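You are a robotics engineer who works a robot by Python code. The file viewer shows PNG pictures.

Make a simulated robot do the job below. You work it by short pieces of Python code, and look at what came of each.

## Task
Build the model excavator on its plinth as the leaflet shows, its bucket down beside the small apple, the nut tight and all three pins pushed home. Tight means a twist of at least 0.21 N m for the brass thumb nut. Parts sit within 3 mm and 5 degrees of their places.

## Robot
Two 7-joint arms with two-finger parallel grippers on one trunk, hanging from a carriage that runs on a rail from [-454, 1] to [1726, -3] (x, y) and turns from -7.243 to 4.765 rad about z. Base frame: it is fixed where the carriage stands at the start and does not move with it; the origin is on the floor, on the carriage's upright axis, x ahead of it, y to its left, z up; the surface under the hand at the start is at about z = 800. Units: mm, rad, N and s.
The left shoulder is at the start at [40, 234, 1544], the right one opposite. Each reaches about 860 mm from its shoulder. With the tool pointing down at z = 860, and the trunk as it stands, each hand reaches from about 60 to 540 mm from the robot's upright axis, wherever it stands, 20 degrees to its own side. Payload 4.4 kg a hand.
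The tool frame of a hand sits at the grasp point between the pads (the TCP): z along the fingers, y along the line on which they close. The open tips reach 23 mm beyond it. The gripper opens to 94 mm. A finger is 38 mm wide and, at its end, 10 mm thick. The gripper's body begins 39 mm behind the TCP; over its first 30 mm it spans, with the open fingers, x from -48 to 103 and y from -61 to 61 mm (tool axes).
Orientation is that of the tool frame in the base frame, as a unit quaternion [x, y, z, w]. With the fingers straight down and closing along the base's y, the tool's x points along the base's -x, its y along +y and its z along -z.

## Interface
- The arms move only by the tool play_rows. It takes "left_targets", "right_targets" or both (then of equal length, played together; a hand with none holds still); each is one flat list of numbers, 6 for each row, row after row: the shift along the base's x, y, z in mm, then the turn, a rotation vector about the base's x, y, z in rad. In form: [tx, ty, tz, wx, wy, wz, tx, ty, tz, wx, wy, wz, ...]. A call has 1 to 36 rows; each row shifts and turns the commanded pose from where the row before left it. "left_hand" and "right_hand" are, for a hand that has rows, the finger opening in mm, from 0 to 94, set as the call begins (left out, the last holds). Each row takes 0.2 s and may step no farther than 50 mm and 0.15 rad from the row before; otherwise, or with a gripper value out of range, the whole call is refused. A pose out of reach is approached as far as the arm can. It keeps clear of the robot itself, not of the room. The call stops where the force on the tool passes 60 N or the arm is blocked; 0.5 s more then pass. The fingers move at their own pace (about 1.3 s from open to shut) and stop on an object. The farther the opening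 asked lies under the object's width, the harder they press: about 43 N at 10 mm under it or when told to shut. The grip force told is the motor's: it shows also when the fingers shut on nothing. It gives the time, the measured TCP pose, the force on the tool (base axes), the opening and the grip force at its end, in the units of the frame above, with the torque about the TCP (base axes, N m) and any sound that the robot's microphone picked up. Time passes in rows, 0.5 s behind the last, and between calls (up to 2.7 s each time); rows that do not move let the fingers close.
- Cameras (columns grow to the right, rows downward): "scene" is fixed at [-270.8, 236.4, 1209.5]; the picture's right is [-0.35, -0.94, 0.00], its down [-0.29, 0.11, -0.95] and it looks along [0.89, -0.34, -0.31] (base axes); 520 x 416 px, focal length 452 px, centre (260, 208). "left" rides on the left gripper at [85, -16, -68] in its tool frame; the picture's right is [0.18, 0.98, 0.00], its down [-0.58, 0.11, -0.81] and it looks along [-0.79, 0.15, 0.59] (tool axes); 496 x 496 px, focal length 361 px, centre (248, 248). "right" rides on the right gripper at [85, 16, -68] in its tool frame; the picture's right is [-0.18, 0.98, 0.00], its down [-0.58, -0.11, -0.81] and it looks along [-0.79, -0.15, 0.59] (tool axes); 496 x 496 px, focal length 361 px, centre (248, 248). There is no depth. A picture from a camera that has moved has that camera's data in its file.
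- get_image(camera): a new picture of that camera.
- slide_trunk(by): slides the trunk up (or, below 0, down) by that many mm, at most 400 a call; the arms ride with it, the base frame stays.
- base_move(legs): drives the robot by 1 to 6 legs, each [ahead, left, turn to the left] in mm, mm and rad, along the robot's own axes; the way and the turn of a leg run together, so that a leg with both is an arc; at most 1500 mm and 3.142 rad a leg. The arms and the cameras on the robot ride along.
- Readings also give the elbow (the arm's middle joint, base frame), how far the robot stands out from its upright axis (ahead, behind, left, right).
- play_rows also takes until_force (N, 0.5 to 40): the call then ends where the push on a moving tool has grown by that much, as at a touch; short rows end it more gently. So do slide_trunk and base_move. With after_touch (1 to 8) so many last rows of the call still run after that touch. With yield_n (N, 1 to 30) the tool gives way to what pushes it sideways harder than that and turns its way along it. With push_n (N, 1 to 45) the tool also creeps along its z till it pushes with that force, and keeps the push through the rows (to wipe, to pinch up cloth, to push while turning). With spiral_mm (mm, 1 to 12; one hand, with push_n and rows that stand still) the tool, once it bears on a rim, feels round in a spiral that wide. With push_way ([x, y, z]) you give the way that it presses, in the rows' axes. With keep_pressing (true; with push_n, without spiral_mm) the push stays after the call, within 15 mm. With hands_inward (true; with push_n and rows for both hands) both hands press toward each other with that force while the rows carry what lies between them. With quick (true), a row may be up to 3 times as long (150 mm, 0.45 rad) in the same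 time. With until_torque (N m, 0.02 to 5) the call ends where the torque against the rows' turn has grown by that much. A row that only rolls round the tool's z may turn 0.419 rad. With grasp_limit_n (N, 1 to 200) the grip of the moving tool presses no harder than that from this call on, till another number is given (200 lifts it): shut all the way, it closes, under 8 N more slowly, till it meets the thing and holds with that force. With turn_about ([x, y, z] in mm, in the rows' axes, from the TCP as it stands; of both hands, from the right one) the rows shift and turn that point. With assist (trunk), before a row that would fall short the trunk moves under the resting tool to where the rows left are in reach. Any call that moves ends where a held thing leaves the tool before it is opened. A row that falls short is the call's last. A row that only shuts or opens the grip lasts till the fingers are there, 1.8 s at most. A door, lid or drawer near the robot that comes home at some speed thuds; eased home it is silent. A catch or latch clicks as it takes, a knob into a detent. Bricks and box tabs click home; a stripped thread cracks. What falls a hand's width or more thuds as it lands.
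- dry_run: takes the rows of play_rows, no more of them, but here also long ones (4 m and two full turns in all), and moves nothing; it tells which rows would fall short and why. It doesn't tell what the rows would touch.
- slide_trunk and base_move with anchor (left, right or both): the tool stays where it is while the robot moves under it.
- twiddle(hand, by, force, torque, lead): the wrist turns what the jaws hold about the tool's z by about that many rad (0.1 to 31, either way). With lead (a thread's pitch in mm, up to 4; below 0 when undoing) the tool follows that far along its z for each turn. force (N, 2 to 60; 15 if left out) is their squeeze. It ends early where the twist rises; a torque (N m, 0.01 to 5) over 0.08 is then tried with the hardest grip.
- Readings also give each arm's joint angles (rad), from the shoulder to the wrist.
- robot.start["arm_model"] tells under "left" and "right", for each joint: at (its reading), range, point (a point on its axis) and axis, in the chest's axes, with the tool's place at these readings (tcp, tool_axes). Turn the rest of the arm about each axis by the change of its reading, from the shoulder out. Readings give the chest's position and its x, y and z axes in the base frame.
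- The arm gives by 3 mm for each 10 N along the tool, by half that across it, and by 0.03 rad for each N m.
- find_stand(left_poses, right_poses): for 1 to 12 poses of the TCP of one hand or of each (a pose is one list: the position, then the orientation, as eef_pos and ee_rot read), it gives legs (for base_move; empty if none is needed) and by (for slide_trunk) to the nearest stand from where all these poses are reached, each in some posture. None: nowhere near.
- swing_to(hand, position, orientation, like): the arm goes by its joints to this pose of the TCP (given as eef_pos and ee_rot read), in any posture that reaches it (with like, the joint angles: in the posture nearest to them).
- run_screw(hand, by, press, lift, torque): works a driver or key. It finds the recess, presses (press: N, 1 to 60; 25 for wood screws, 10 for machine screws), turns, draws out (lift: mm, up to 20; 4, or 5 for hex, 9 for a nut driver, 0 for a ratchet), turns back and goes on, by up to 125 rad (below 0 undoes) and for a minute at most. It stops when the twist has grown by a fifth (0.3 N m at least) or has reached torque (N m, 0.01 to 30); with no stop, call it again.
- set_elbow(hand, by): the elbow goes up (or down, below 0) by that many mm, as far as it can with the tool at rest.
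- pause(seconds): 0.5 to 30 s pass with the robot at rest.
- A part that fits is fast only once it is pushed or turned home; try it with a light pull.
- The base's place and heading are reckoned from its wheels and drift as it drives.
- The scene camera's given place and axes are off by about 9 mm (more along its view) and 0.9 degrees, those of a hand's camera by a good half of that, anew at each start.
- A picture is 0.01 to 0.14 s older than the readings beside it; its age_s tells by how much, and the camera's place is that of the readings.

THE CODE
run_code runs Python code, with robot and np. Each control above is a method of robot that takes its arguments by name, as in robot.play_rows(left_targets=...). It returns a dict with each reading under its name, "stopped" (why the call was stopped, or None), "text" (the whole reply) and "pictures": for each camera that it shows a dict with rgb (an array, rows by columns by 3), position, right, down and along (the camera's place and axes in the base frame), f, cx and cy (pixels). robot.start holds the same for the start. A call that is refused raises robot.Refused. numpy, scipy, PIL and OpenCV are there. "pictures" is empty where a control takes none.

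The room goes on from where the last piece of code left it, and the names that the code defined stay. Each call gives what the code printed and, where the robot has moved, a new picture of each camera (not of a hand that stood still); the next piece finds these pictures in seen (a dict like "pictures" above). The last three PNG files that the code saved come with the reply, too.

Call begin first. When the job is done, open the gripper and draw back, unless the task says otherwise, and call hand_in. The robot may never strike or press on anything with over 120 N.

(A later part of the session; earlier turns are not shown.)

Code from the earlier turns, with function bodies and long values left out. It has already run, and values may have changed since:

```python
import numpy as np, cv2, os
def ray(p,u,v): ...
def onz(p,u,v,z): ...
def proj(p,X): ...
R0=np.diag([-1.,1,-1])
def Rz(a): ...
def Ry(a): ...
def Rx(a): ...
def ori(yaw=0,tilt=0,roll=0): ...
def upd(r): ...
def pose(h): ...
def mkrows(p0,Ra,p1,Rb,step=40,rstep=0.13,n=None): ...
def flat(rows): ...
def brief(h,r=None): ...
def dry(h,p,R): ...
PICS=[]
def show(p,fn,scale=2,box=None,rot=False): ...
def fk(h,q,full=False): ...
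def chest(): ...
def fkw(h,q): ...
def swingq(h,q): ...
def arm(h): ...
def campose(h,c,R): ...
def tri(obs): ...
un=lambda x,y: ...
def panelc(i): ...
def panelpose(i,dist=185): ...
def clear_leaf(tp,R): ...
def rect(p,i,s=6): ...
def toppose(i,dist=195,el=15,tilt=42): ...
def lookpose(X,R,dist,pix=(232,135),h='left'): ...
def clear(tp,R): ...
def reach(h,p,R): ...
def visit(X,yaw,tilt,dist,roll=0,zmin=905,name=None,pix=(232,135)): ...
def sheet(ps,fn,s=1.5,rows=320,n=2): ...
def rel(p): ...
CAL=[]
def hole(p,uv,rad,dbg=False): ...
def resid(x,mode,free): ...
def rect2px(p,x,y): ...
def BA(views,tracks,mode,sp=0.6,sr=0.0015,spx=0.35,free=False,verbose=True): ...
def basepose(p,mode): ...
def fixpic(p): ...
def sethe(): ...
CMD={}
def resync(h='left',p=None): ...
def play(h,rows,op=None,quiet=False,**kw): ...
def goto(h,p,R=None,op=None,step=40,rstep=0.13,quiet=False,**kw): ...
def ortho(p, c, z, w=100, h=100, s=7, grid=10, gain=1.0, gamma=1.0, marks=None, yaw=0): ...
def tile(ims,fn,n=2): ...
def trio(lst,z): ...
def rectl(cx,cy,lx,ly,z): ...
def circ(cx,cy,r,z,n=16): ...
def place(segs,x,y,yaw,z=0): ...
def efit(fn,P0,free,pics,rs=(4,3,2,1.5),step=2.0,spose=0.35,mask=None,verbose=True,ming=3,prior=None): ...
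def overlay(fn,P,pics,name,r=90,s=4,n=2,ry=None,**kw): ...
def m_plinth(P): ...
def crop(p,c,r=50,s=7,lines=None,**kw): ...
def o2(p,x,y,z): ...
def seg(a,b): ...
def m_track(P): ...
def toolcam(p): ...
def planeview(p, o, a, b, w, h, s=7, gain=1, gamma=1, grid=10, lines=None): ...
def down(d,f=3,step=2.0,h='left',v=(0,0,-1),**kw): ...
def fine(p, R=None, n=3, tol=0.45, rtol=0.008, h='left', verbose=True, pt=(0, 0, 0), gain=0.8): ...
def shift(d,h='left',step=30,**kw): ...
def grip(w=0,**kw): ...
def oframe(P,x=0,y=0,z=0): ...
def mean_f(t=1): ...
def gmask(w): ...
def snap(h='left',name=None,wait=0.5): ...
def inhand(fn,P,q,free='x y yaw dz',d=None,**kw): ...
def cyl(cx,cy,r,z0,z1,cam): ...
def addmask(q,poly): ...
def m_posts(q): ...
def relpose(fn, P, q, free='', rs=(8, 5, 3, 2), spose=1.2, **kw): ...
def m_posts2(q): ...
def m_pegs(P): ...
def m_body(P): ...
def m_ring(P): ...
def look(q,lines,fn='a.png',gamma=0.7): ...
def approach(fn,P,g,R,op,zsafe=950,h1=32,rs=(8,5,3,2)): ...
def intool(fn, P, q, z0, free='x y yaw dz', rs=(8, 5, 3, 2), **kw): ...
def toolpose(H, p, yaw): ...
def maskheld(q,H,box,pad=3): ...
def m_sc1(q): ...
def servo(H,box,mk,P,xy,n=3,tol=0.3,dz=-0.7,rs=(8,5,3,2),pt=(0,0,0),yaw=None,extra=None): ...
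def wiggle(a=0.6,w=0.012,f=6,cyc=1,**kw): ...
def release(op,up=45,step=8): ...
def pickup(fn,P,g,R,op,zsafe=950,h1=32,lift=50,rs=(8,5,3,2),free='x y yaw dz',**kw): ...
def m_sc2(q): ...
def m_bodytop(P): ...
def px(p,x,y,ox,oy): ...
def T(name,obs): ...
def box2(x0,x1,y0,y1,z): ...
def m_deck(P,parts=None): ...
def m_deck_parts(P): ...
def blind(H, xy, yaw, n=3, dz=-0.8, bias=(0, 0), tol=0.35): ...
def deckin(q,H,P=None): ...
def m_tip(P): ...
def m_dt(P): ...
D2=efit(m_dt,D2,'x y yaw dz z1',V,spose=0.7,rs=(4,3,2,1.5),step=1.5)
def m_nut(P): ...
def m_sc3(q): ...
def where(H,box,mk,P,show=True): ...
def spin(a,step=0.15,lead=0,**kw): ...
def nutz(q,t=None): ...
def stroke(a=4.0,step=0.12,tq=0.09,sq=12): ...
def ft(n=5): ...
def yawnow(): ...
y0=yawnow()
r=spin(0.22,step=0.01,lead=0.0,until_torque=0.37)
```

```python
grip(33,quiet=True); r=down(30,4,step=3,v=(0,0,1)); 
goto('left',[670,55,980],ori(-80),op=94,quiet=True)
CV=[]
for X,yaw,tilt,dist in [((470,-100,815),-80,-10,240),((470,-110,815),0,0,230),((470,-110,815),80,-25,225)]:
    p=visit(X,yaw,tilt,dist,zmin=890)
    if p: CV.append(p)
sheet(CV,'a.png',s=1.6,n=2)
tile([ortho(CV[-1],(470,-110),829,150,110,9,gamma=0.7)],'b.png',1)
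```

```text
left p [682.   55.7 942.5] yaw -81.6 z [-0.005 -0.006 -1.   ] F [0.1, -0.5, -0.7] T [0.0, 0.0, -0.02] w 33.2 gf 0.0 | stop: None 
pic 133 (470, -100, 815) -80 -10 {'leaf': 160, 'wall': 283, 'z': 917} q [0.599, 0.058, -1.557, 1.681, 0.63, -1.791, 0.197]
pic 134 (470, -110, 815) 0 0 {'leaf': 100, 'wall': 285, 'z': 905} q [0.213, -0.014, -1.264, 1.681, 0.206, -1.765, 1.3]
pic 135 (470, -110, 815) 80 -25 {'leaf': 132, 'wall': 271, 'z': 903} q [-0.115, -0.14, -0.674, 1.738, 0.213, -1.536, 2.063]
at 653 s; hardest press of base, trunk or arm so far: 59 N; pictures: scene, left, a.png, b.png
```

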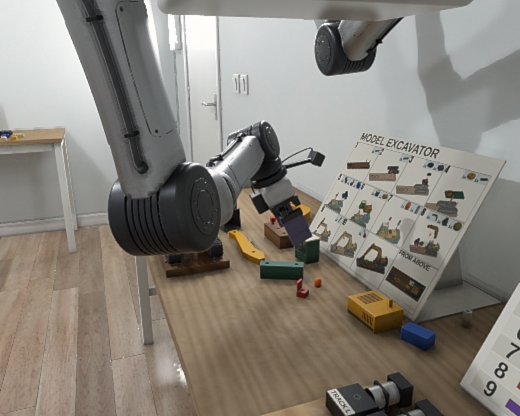

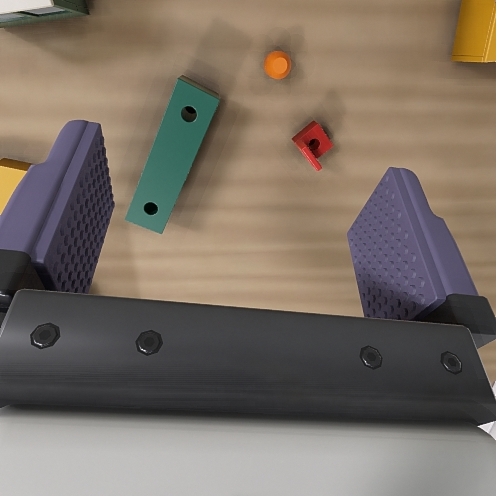

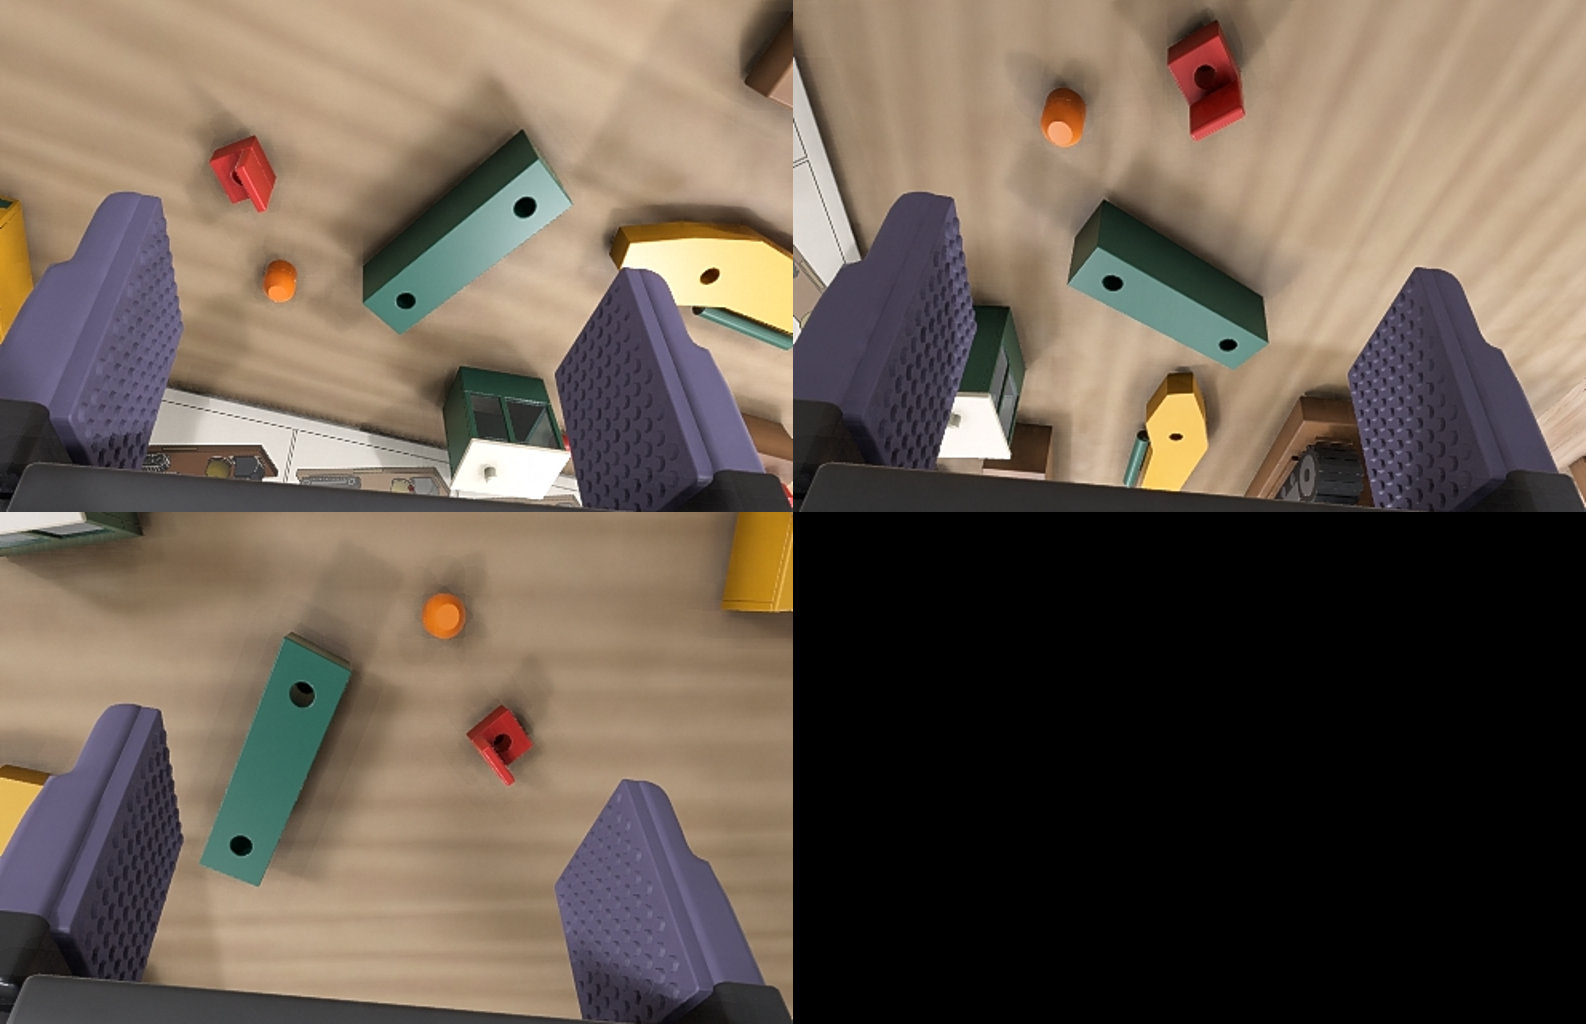

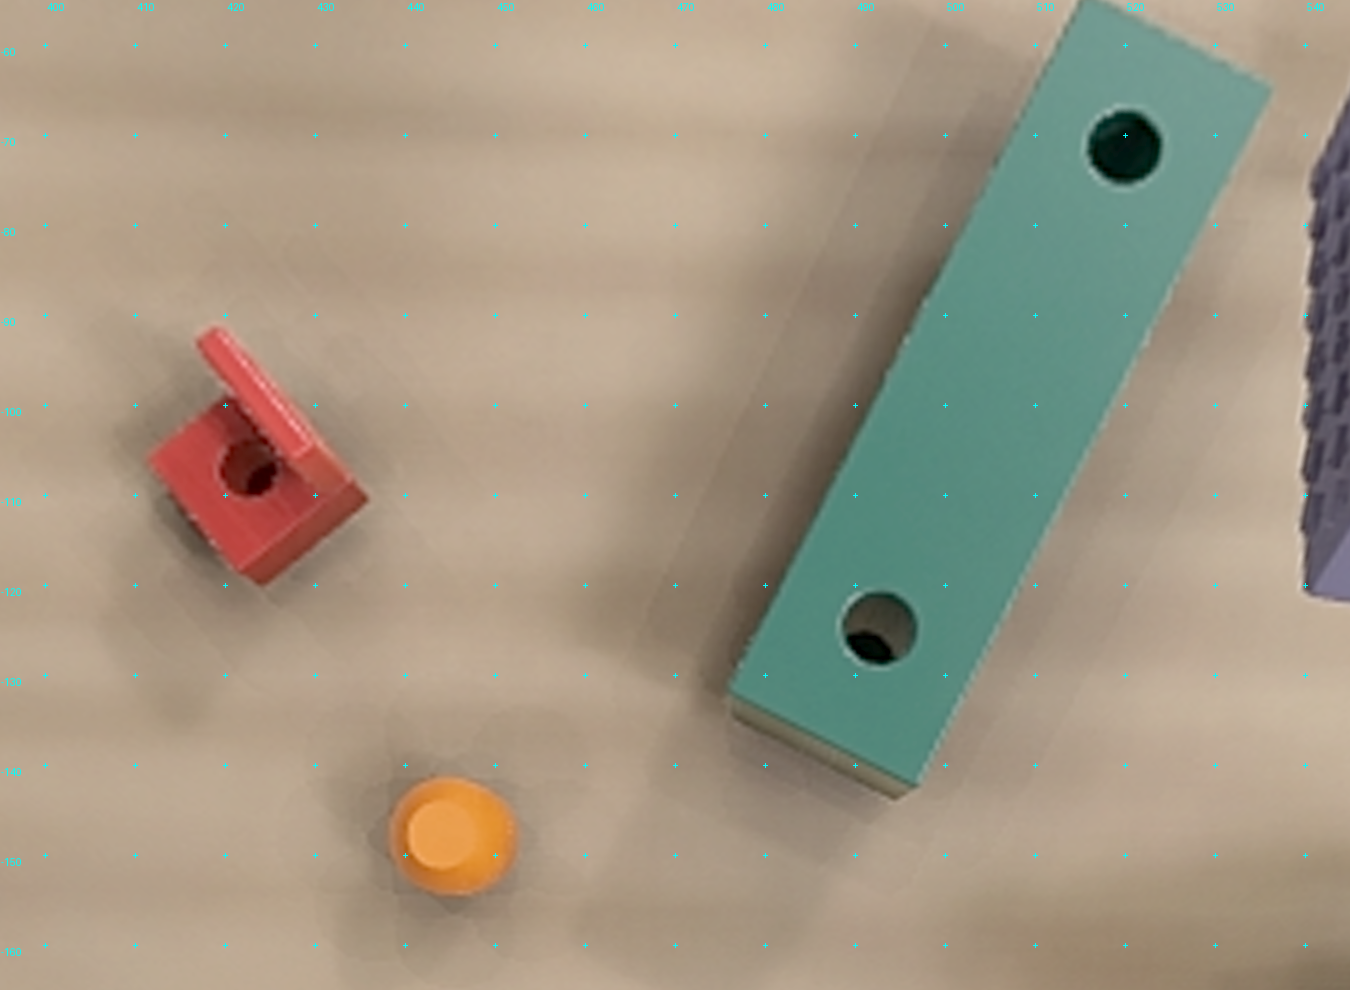

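```python
def m_cw(P): return place(rectl(0,0,P['lx'],P['ly'],P['zt'])+circ(P['hx'],P['hy'],P['rh'],P['zt'],12)+circ(P['hx'],-P['hy'],P['rh'],P['zt'],12),P['x'],P['y'],P['yaw'],P.get('dz',0))
CW=efit(m_cw,dict(x=506.5,y=-98.3,yaw=-27,lx=23.5,ly=87,zt=829.5,hx=0,hy=30,rh=4.1),'x y yaw lx ly zt hx hy rh',CV,spose=0.6)
overlay(m_cw,CW,CV,'a.png',r=80,s=3.5,n=3)
CV2=[dict(v,position=v['position']-o) for v,o in zip(CV,CW['_off'])]
tile([crop(v,(421,-106,815),32,9,gamma=0.8) for v in CV2]+[crop(v,(445,-148,810),32,9,gamma=0.8) for v in CV2],'b.png',3)
```

```text
x=505.95(0.49) y=-99.53(0.35) yaw=-27.15(0.04) lx=23.10(0.10) ly=86.15(0.34) zt=831.47(0.81) hx=0.20(0.05) hy=29.59(0.12) rh=3.91(0.04) | n [132, 132, 132] of 132 rms 0.16 off [[0.3, 0.1, 0.1], [-0.2, -1.0, -0.0], [-0.1, 0.9, -0.1]]
at 653 s; hardest press of base, trunk or arm so far: 59 N; pictures: a.png, b.png
```

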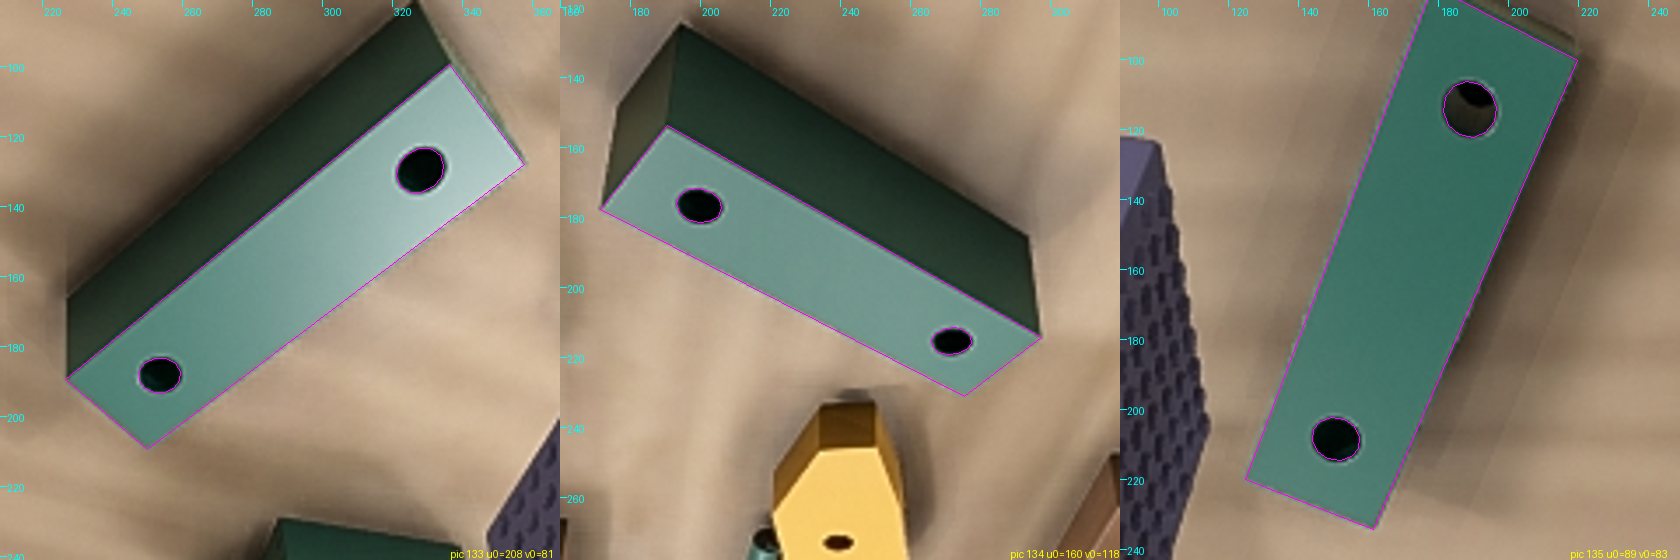

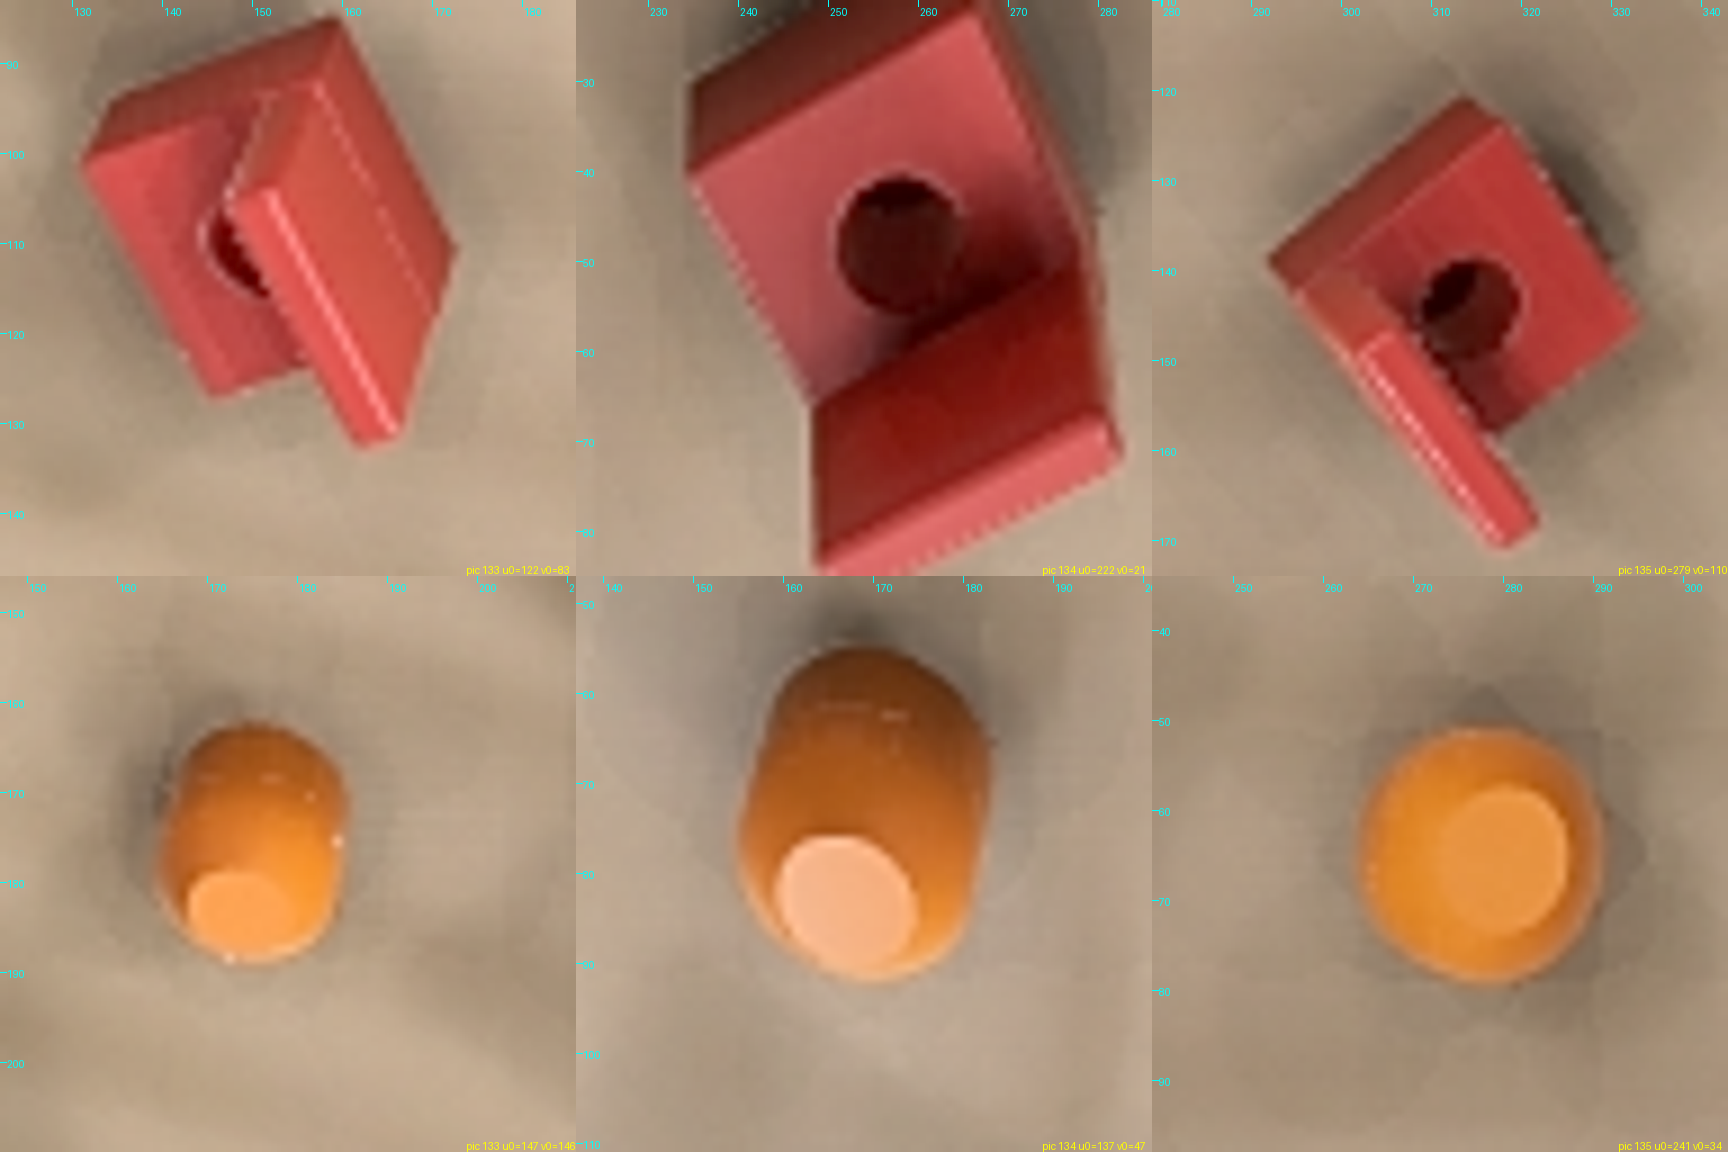

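```python
CW=efit(m_cw,dict(CW,zt=830.0),'x y yaw lx ly hx hy rh',CV+[CAL[-1],CAL[-3],PICS[15]],spose=0.6)
goto('left',[490,-80,950],ori(-10,0),quiet=True)
g=oframe(CW,0,0,834); R=ori(CW['yaw']-90)
HC,Q=pickup(m_cw,CW,g,R,42,zsafe=940); arm('left')
```

```text
x=506.54(0.25) y=-99.19(0.26) yaw=-27.12(0.03) lx=23.21(0.04) ly=86.87(0.11) hx=0.19(0.04) hy=29.77(0.05) rh=3.93(0.03) | n [132, 132, 132, 88, 132, 131] of 132 rms 0.16 off [[0.3, -1.0, 0.2], [0.4, -1.1, 0.3], [-0.5, 1.0, -0.2], [-0.6, 0.9, 0.1], [0.0, 0.2, -0.1], [0.4, -0.0, 0.0]]
 | n [130] of 132 rms 0.30 off [[-0.2, -0.4, 0.3]]
hover [506.972 -99.291 864.823] [507.188 -98.878 864.541] [506.537 -99.193 834.   ]
 | n [132] of 132 rms 0.30 off [[0.7, -0.5, -0.3]]
low [ 507.954 -100.203  836.11 ] [507.251 -99.664 836.41 ] [506.537 -99.193 834.   ]
left p [ 506.  -100.5  835.2] yaw -116.7 z [ 0.009  0.001 -1.   ] F [-0.5, 1.1, 1.6] T [0.03, 0.07, -0.02] w 23.5 gf 43.0 | stop: None 
meanF [0.12, 0.18, -1.4] T [0.01, -0.04, 0.01] w 23.5 gf 43.1
x=505.99(0.04) y=-100.83(0.08) yaw=-26.64(0.06) dz=49.60(0.11) | n [61] of 132 rms 0.30 off [[-0.0, 0.0, -0.0]]
in tool [-0.932 -0.235 35.363] rot [-0.556 -0.123 89.981]
left q [0.7, 0.028, -1.695, 1.445, 0.698, -1.374, -0.471] elbow [481.8, 216.1, 1137.2] out [697.0, 94.0, 296.0, 319.0] base [203.4, -0.7, 0.001] chest [203.0, 0.3, 1424.2]
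at 668 s; hardest press of base, trunk or arm so far: 59 N; pictures: scene, left, a.png
```

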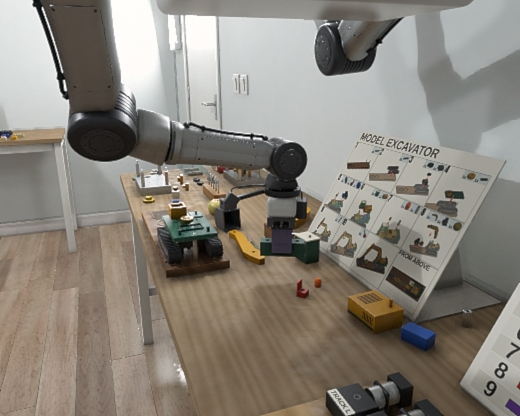

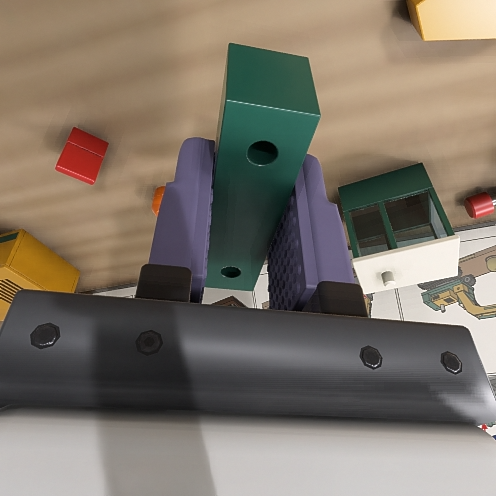

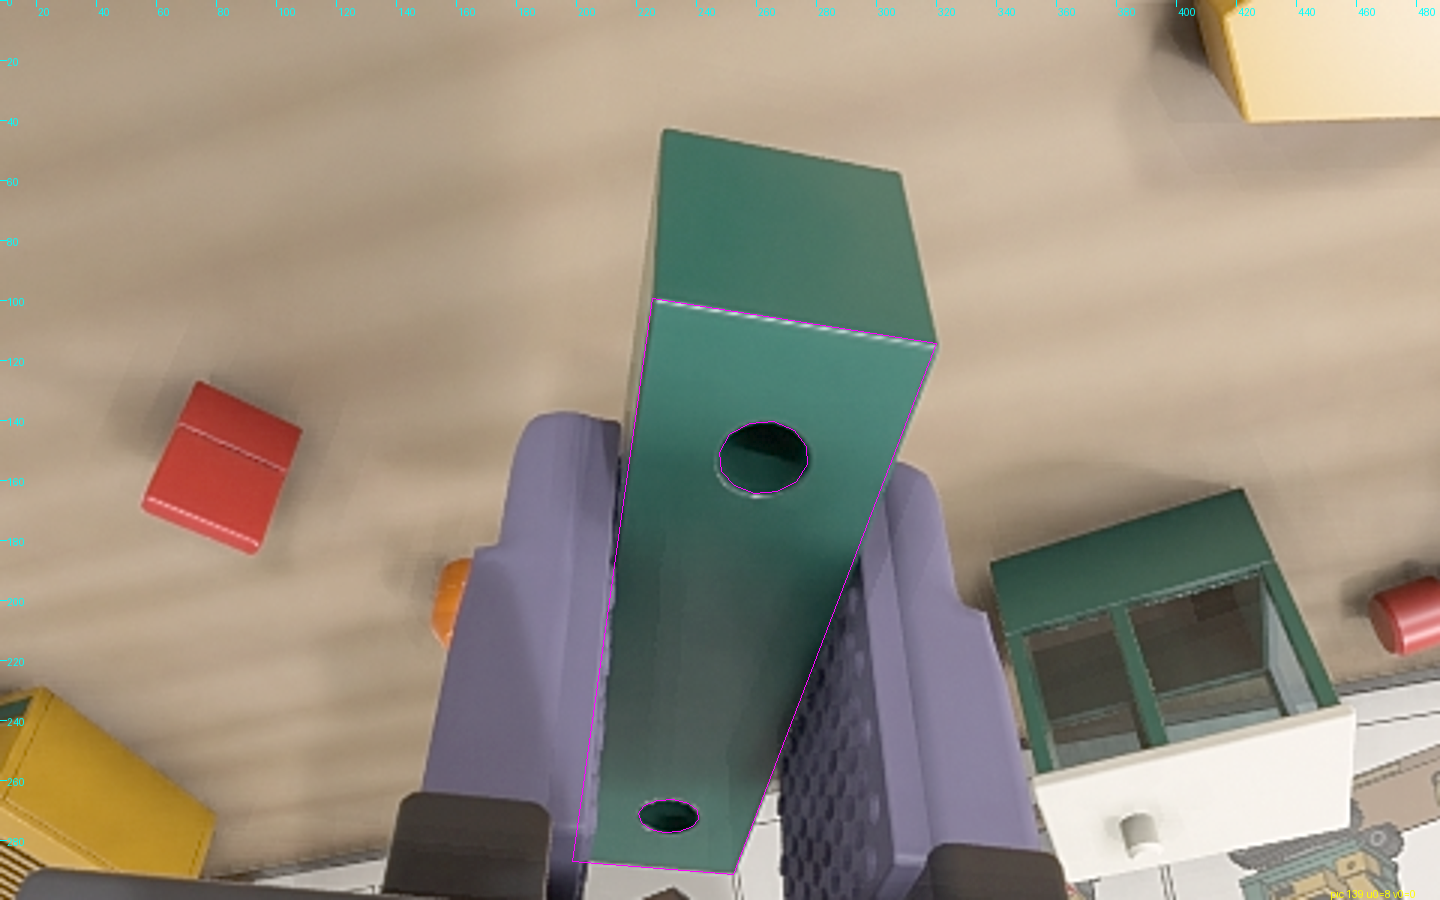

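```python
def square(H,h,yaw=None):
    top=H[0]+H[1]@[0,0,h]; M=R0@H[1]; a=np.degrees(np.arctan2(M[1,0],M[0,0])) if yaw is None else yaw
    H2=(top+[0,0,h],R0.T@Rz(a)); print('squared',H2[0],a); return H2
HC=square(HC,30,90)
VV=[PICS[i] for i in (102,103,113,114,116,131)]
VV2=[]
for v in VV:
    Q=efit(m_sc3(v),D2,'',[v],spose=1.5,rs=(5,3,2,1.5),verbose=False); VV2.append(dict(v,position=v['position']-Q['_off'][0]))
D2.update(cx=-69.1,cy=29.8,cr=2.1,cz=823.5,qr=2.2,qz=823.3)
D3=efit(lambda P:m_deck(P,['cwpeg','speg']),D2,'cx cy cr cz qx qy qr qz',VV2,spose=0,rs=(2,1.5,1.2),step=0.7)
tile([crop(v,oframe(D3,*c,895),25,6,lines=m_deck(D3,['cwpeg','speg']),gamma=0.7) for c in((-69,29.8),(-69,-29.8),(43.3,-28.9)) for v in VV2],'b.png',6)
D2.update({k:D3[k] for k in 'cx cy cr cz qx qy qr qz'.split()})
```

```text
squared [-0.787 -0.008 35.364] 90
cx=-69.39(0.03) cy=29.66(0.03) cr=2.00(0.02) cz=822.83(0.04) qx=43.91(0.08) qy=-28.77(0.06) qr=2.31(0.03) qz=823.53(0.12) | n [19, 28, 28, 34, 33, 12] of 40 rms 0.26 off [[0.0, -0.0, 0.0], [0.0, -0.0, 0.0], [-0.0, 0.0, 0.0], [-0.0, 0.0, 0.0], [-0.0, -0.0, -0.0], [0.0, -0.0, -0.0]]
at 668 s; hardest press of base, trunk or arm so far: 59 N; pictures: b.png
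```

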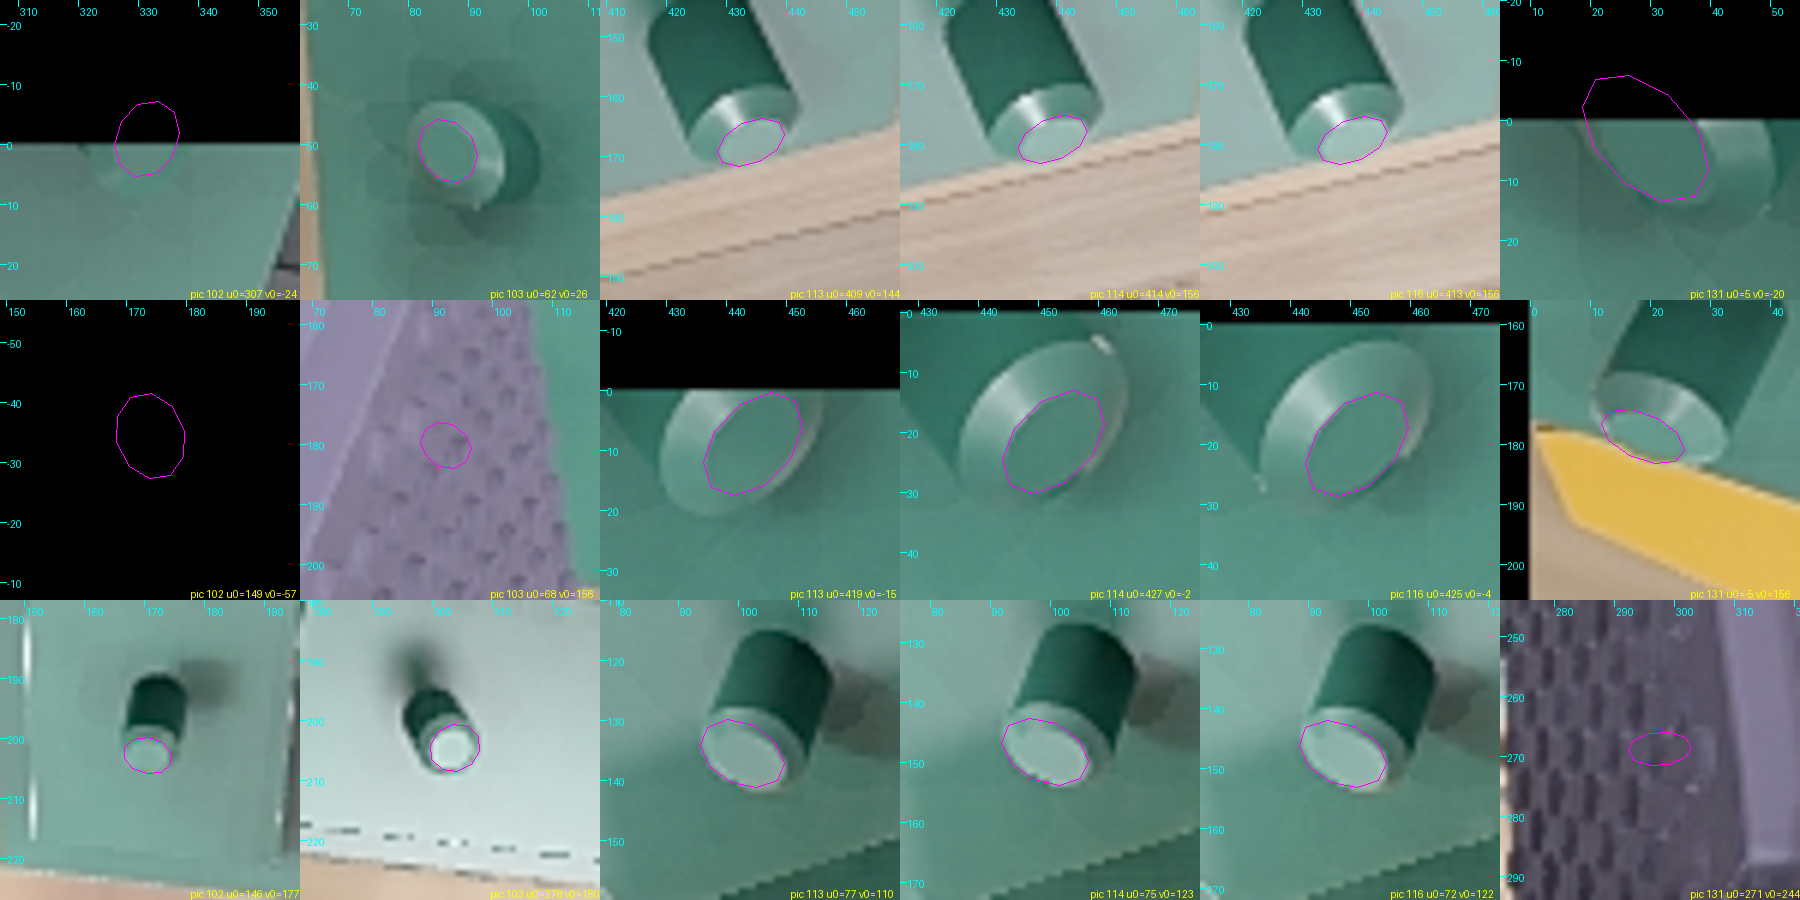

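```python
print(efit(m_sc3(None),D2,'yaw',[PICS[131],PICS[132]],spose=1.5,rs=(5,3,2,1.5))['yaw'])
def carry(tgt,R,zsafe=975,op=None):
    c=CMD['left'][0]
    if c[2]<zsafe: goto('left',[c[0],c[1],zsafe],step=25,quiet=True)
    r=goto('left',[tgt[0],tgt[1],zsafe],R,step=35,quiet=True)
    if r['stopped']: raise RuntimeError('stopped')
    r=goto('left',tgt+[0,0,8],R,step=15,quiet=True)
    return goto('left',tgt,R,step=3,quiet=True)
dest=oframe(D2,-69.35-0.1,0,899.5)
tgt,R=toolpose(HC,dest,D2['yaw'])
carry(tgt,R)
CWB=((-12,12),(-43.5,43.5),(0,30))
def m_sc4(q): return lambda P: m_deck(P,['out','frame','sock','cwpeg'])
q,o=servo(HC,CWB,m_sc4,D2,dest,yaw=D2['yaw'],dz=-1.0)
```

```text
yaw=-0.30(0.01) | n [295, 284] of 532 rms 0.31 off [[-0.1, -0.8, -1.2], [0.0, 0.0, -0.9]]
-0.29617228244291344
servo 0 obj [612.55  54.4  898.99] err [-1.64  0.41] yawerr -0.34 tilt [ 7. -0.] off [-0.4 -0.8 -0.5] F [-0.13, 0.33, -1.49]
servo 1 obj [611.16  54.95 898.45] err [-0.25 -0.15] yawerr -0.36 tilt [5. 0.] off [-1.3  0.5 -1.3] F [-0.35, -0.09, -1.68]
servo 2 obj [611.    54.91 896.83] err [-0.09 -0.1 ] yawerr 0.18 tilt [ 7. -0.] off [-0.9 -0.5 -0.8] F [-0.15, -0.01, -1.17]
at 675 s; hardest press of base, trunk or arm so far: 59 N; pictures: scene, left, a.png
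```

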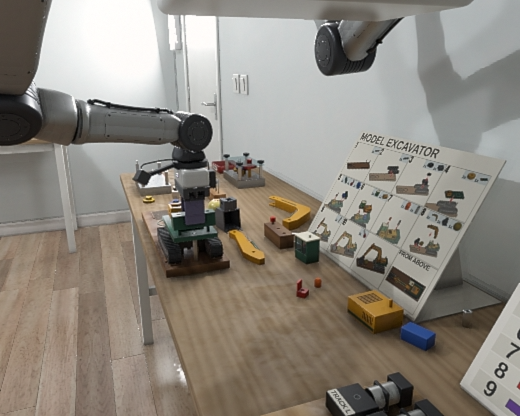

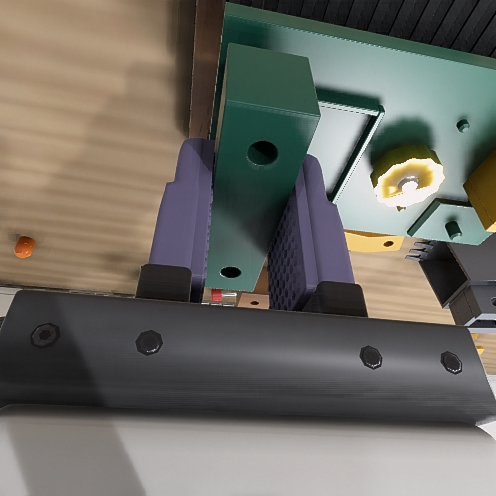

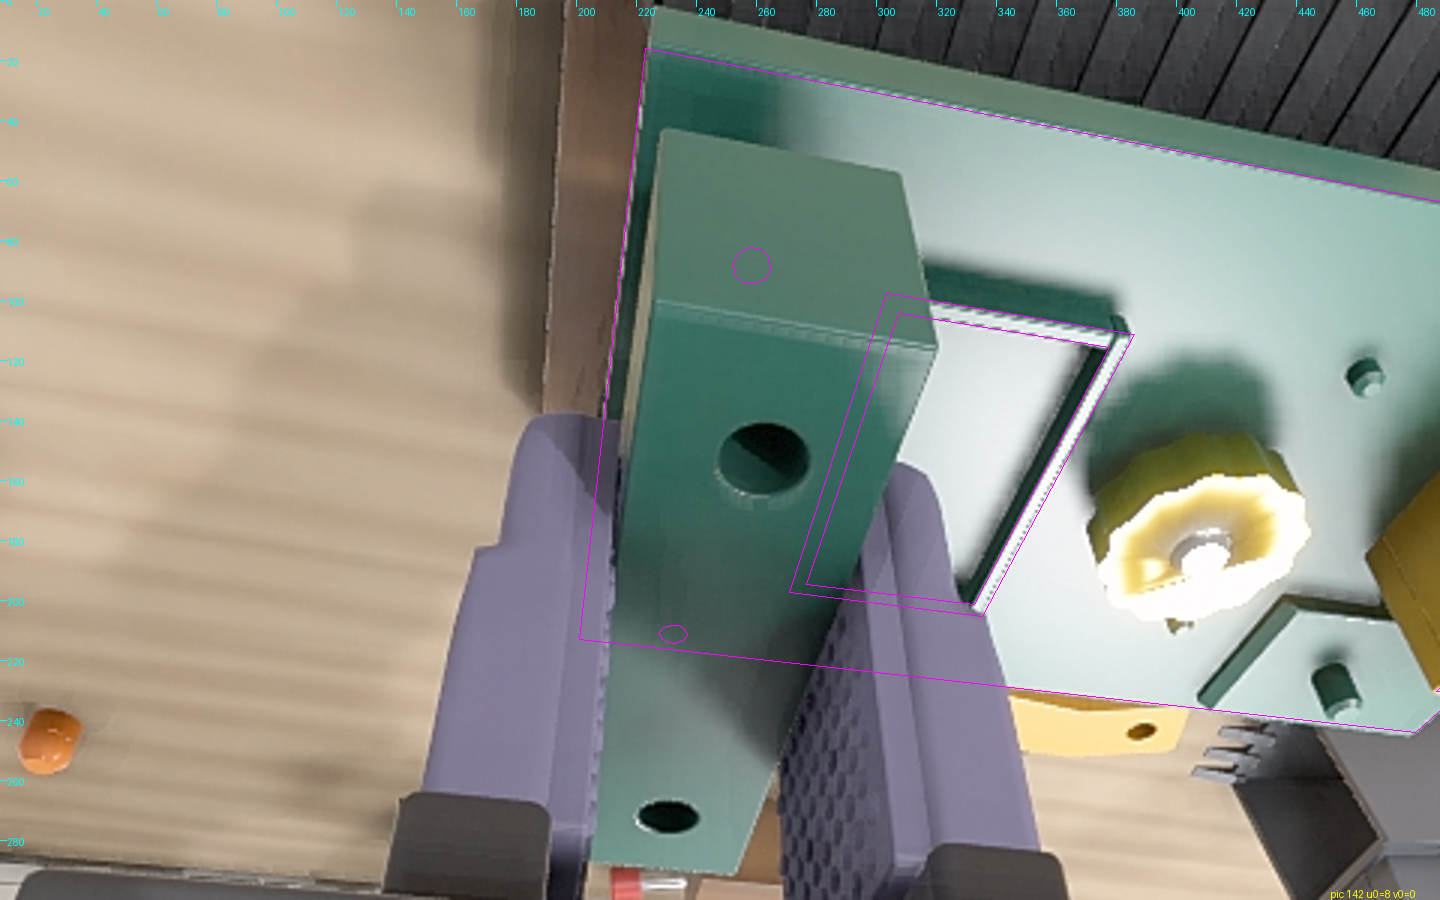

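```python
D2['yaw']=-0.3
dest=oframe(D2,-69.45,0,899.5)
q,o=servo(HC,CWB,m_sc4,D2,dest,yaw=D2['yaw'],dz=-0.5,n=1)
r=down(18,3.5,step=0.8)
q,o=where(HC,CWB,m_sc4,D2)
```

```text
servo 0 obj [611.    55.09 896.91] err [-0.09  0.23] yawerr -0.25 tilt [ 7. -0.] off [-0.9 -0.6 -0.9] F [0.52, 0.19, -1.64]
left p [611.1  55.  917. ] yaw -90.0 z [ 0.007 -0.001 -1.   ] F [0.0, -0.1, 0.6] T [0.0, -0.01, -0.02] w 23.5 gf 43.0 | stop: stopped in row 22 (left hand): the force on the tool changed by as much as was asked; the commanded pose now lies on the row's line, as far along as the tool got 
   !! ["stopped in row 22 (left hand): the force on the tool changed by as much as was asked; the commanded pose now lies on the row's line, as far along as the tool got"]
obj [611.35  54.54 882.03] tool [610.7  55.4 916.4] tilt [ 6. -1.] F [-0.31, -0.16, 0.64] T [0.01, 0.01, 0.0]
at 681 s; hardest press of base, trunk or arm so far: 59 N; pictures: scene, left, a.png
```

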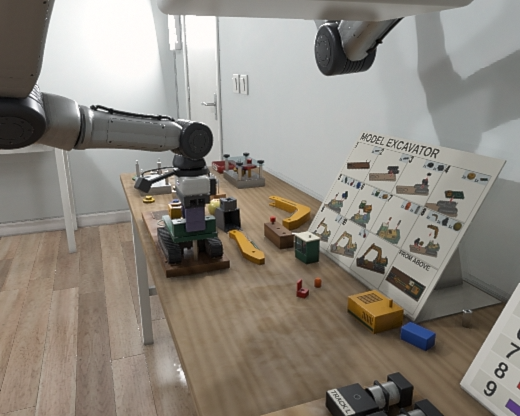

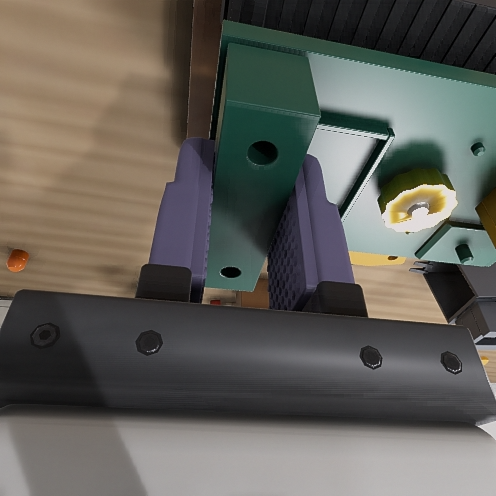

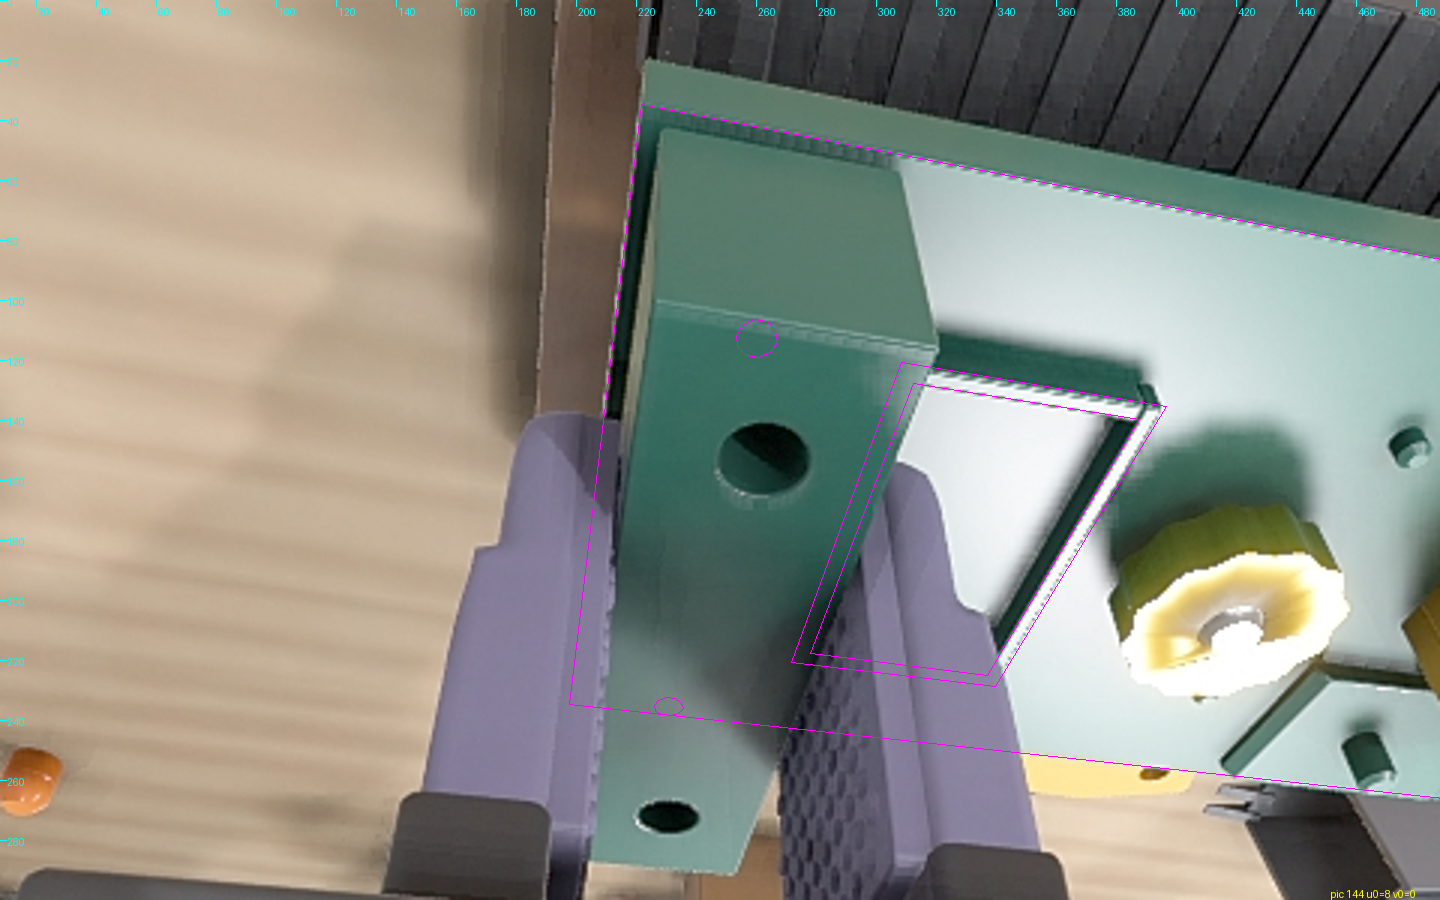

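```python
release(33,60)
a,b,c=CV2
for n,o_ in dict(hole=[(b,257.9,48.2),(c,314.3,144.4)],f1=[(b,234.4,40.7),(c,318.2,123.3),(a,145.9,127.4)],f2=[(b,265.8,21.0),(c,333.4,145.6),(a,130.9,101)],bt1=[(c,301.9,149.4),(a,166.7,131.3)],bt2=[(c,317.7,171.1),(a,152,103.9),(b,282.8,71.8)],bt3=[(c,321.9,167.8),(a,147.3,105.8),(b,280,66.5)]).items(): print(n,tri(o_))
```

```text
hole (array([ 418.665, -104.402,  814.041]), [0.2, 0.2])
f1 (array([ 417.356, -116.471,  813.285]), [0.7, 0.8, 0.4])
f2 (array([ 406.262, -103.015,  812.792]), [0.4, 0.4, 0.3])
bt1 (array([ 430.353, -105.614,  830.591]), [0.3, 0.3])
bt2 (array([419.807, -92.435, 830.619]), [0.3, 0.2, 0.4])
bt3 (array([417.53 , -94.369, 830.683]), [0.3, 0.3, 0.4])
at 684 s; hardest press of base, trunk or arm so far: 59 N; pictures: scene, left
```

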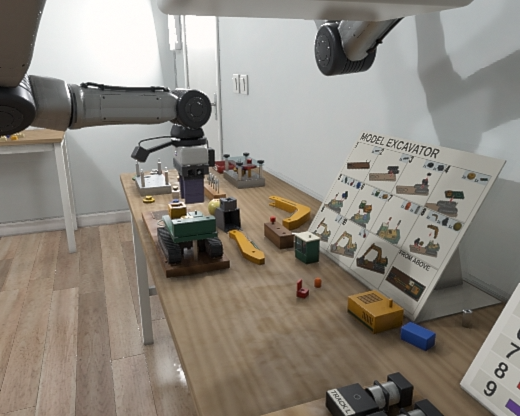

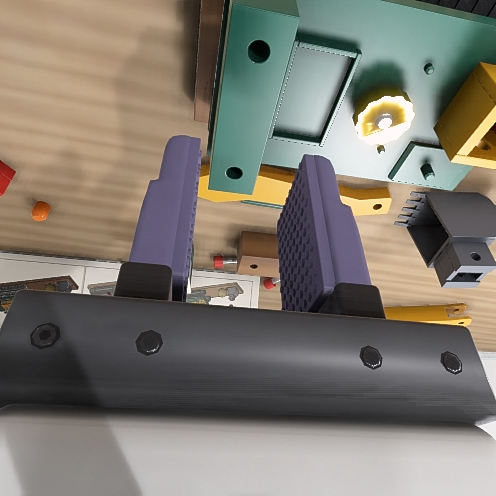

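```python
def m_seat(P):
    w=P['w']; s=seg((P['xf'],-w,P['zb']),(P['xf'],w,P['zb']))+circ(0,0,P['rh'],P['zb'],10)+box2(P['xb'],P['xb']+P['t'],-w,w,P['zt'])
    for sy in(-1,1): s+=seg((P['xf'],sy*w,P['zb']),(-4,sy*w,P['zb']))
    return place(s,P['x'],P['y'],P['yaw'],P.get('dz',0))
ST=efit(m_seat,dict(x=418.5,y=-104.2,yaw=-140.5,w=8.7,xf=8.7,xb=-8.6,t=3.1,zb=812.8,zt=830.3,rh=3.2),'x y yaw w xf xb t zb zt rh',CV2,spose=0.2,rs=(2.5,2,1.5),step=1)
overlay(m_seat,ST,CV2,'b.png',r=35,s=8,n=3,gamma=0.8)
R=ori(ST['yaw']+90); g=oframe(ST,0,0,825.5)+R@[5,0,0]
goto('left',[560,20,980],ori(-70),quiet=True)
HS,Q=pickup(m_seat,ST,g,R,32,zsafe=940,h1=36,rs=(6,4,3,2))
```

```text
x=418.66(0.13) y=-104.20(0.13) yaw=-141.12(0.23) w=8.65(0.04) xf=8.83(0.08) xb=-8.22(0.08) t=3.19(0.06) zb=813.41(0.30) zt=831.08(0.28) rh=3.44(0.05) | n [85, 89, 89] of 91 rms 0.26 off [[0.0, 0.2, -0.1], [0.2, 0.1, 0.2], [-0.3, -0.4, -0.1]]
 | n [47] of 48 rms 0.47 off [[-0.1, -0.4, -1.6]]
hover [ 415.212 -100.701  861.29 ] [ 415.337 -100.263  862.861] [ 415.517 -100.305  825.5  ]
 | n [47] of 48 rms 0.42 off [[0.4, -0.7, -1.2]]
low [ 414.931 -100.168  829.268] [414.537 -99.466 830.518] [ 415.517 -100.305  825.5  ]
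left p [ 414.7 -100.1  823.8] yaw -51.1 z [-0.003  0.004 -1.   ] F [0.9, 0.2, 0.1] T [0.0, -0.01, 0.01] w 16.9 gf 42.5 | stop: None 
meanF [0.31, 0.18, -0.04] T [0.03, 0.02, 0.03] w 16.6 gf 43.1
x=420.00(0.68) y=-105.44(0.61) yaw=-139.86(1.24) dz=47.73(0.83) | n [19] of 48 rms 0.28 off [[-0.0, 0.0, -0.0]]
in tool [-5.891 -0.032 27.495] rot [  0.184   0.25  -88.754]
at 695 s; hardest press of base, trunk or arm so far: 59 N; pictures: scene, left, b.png, a.png
```

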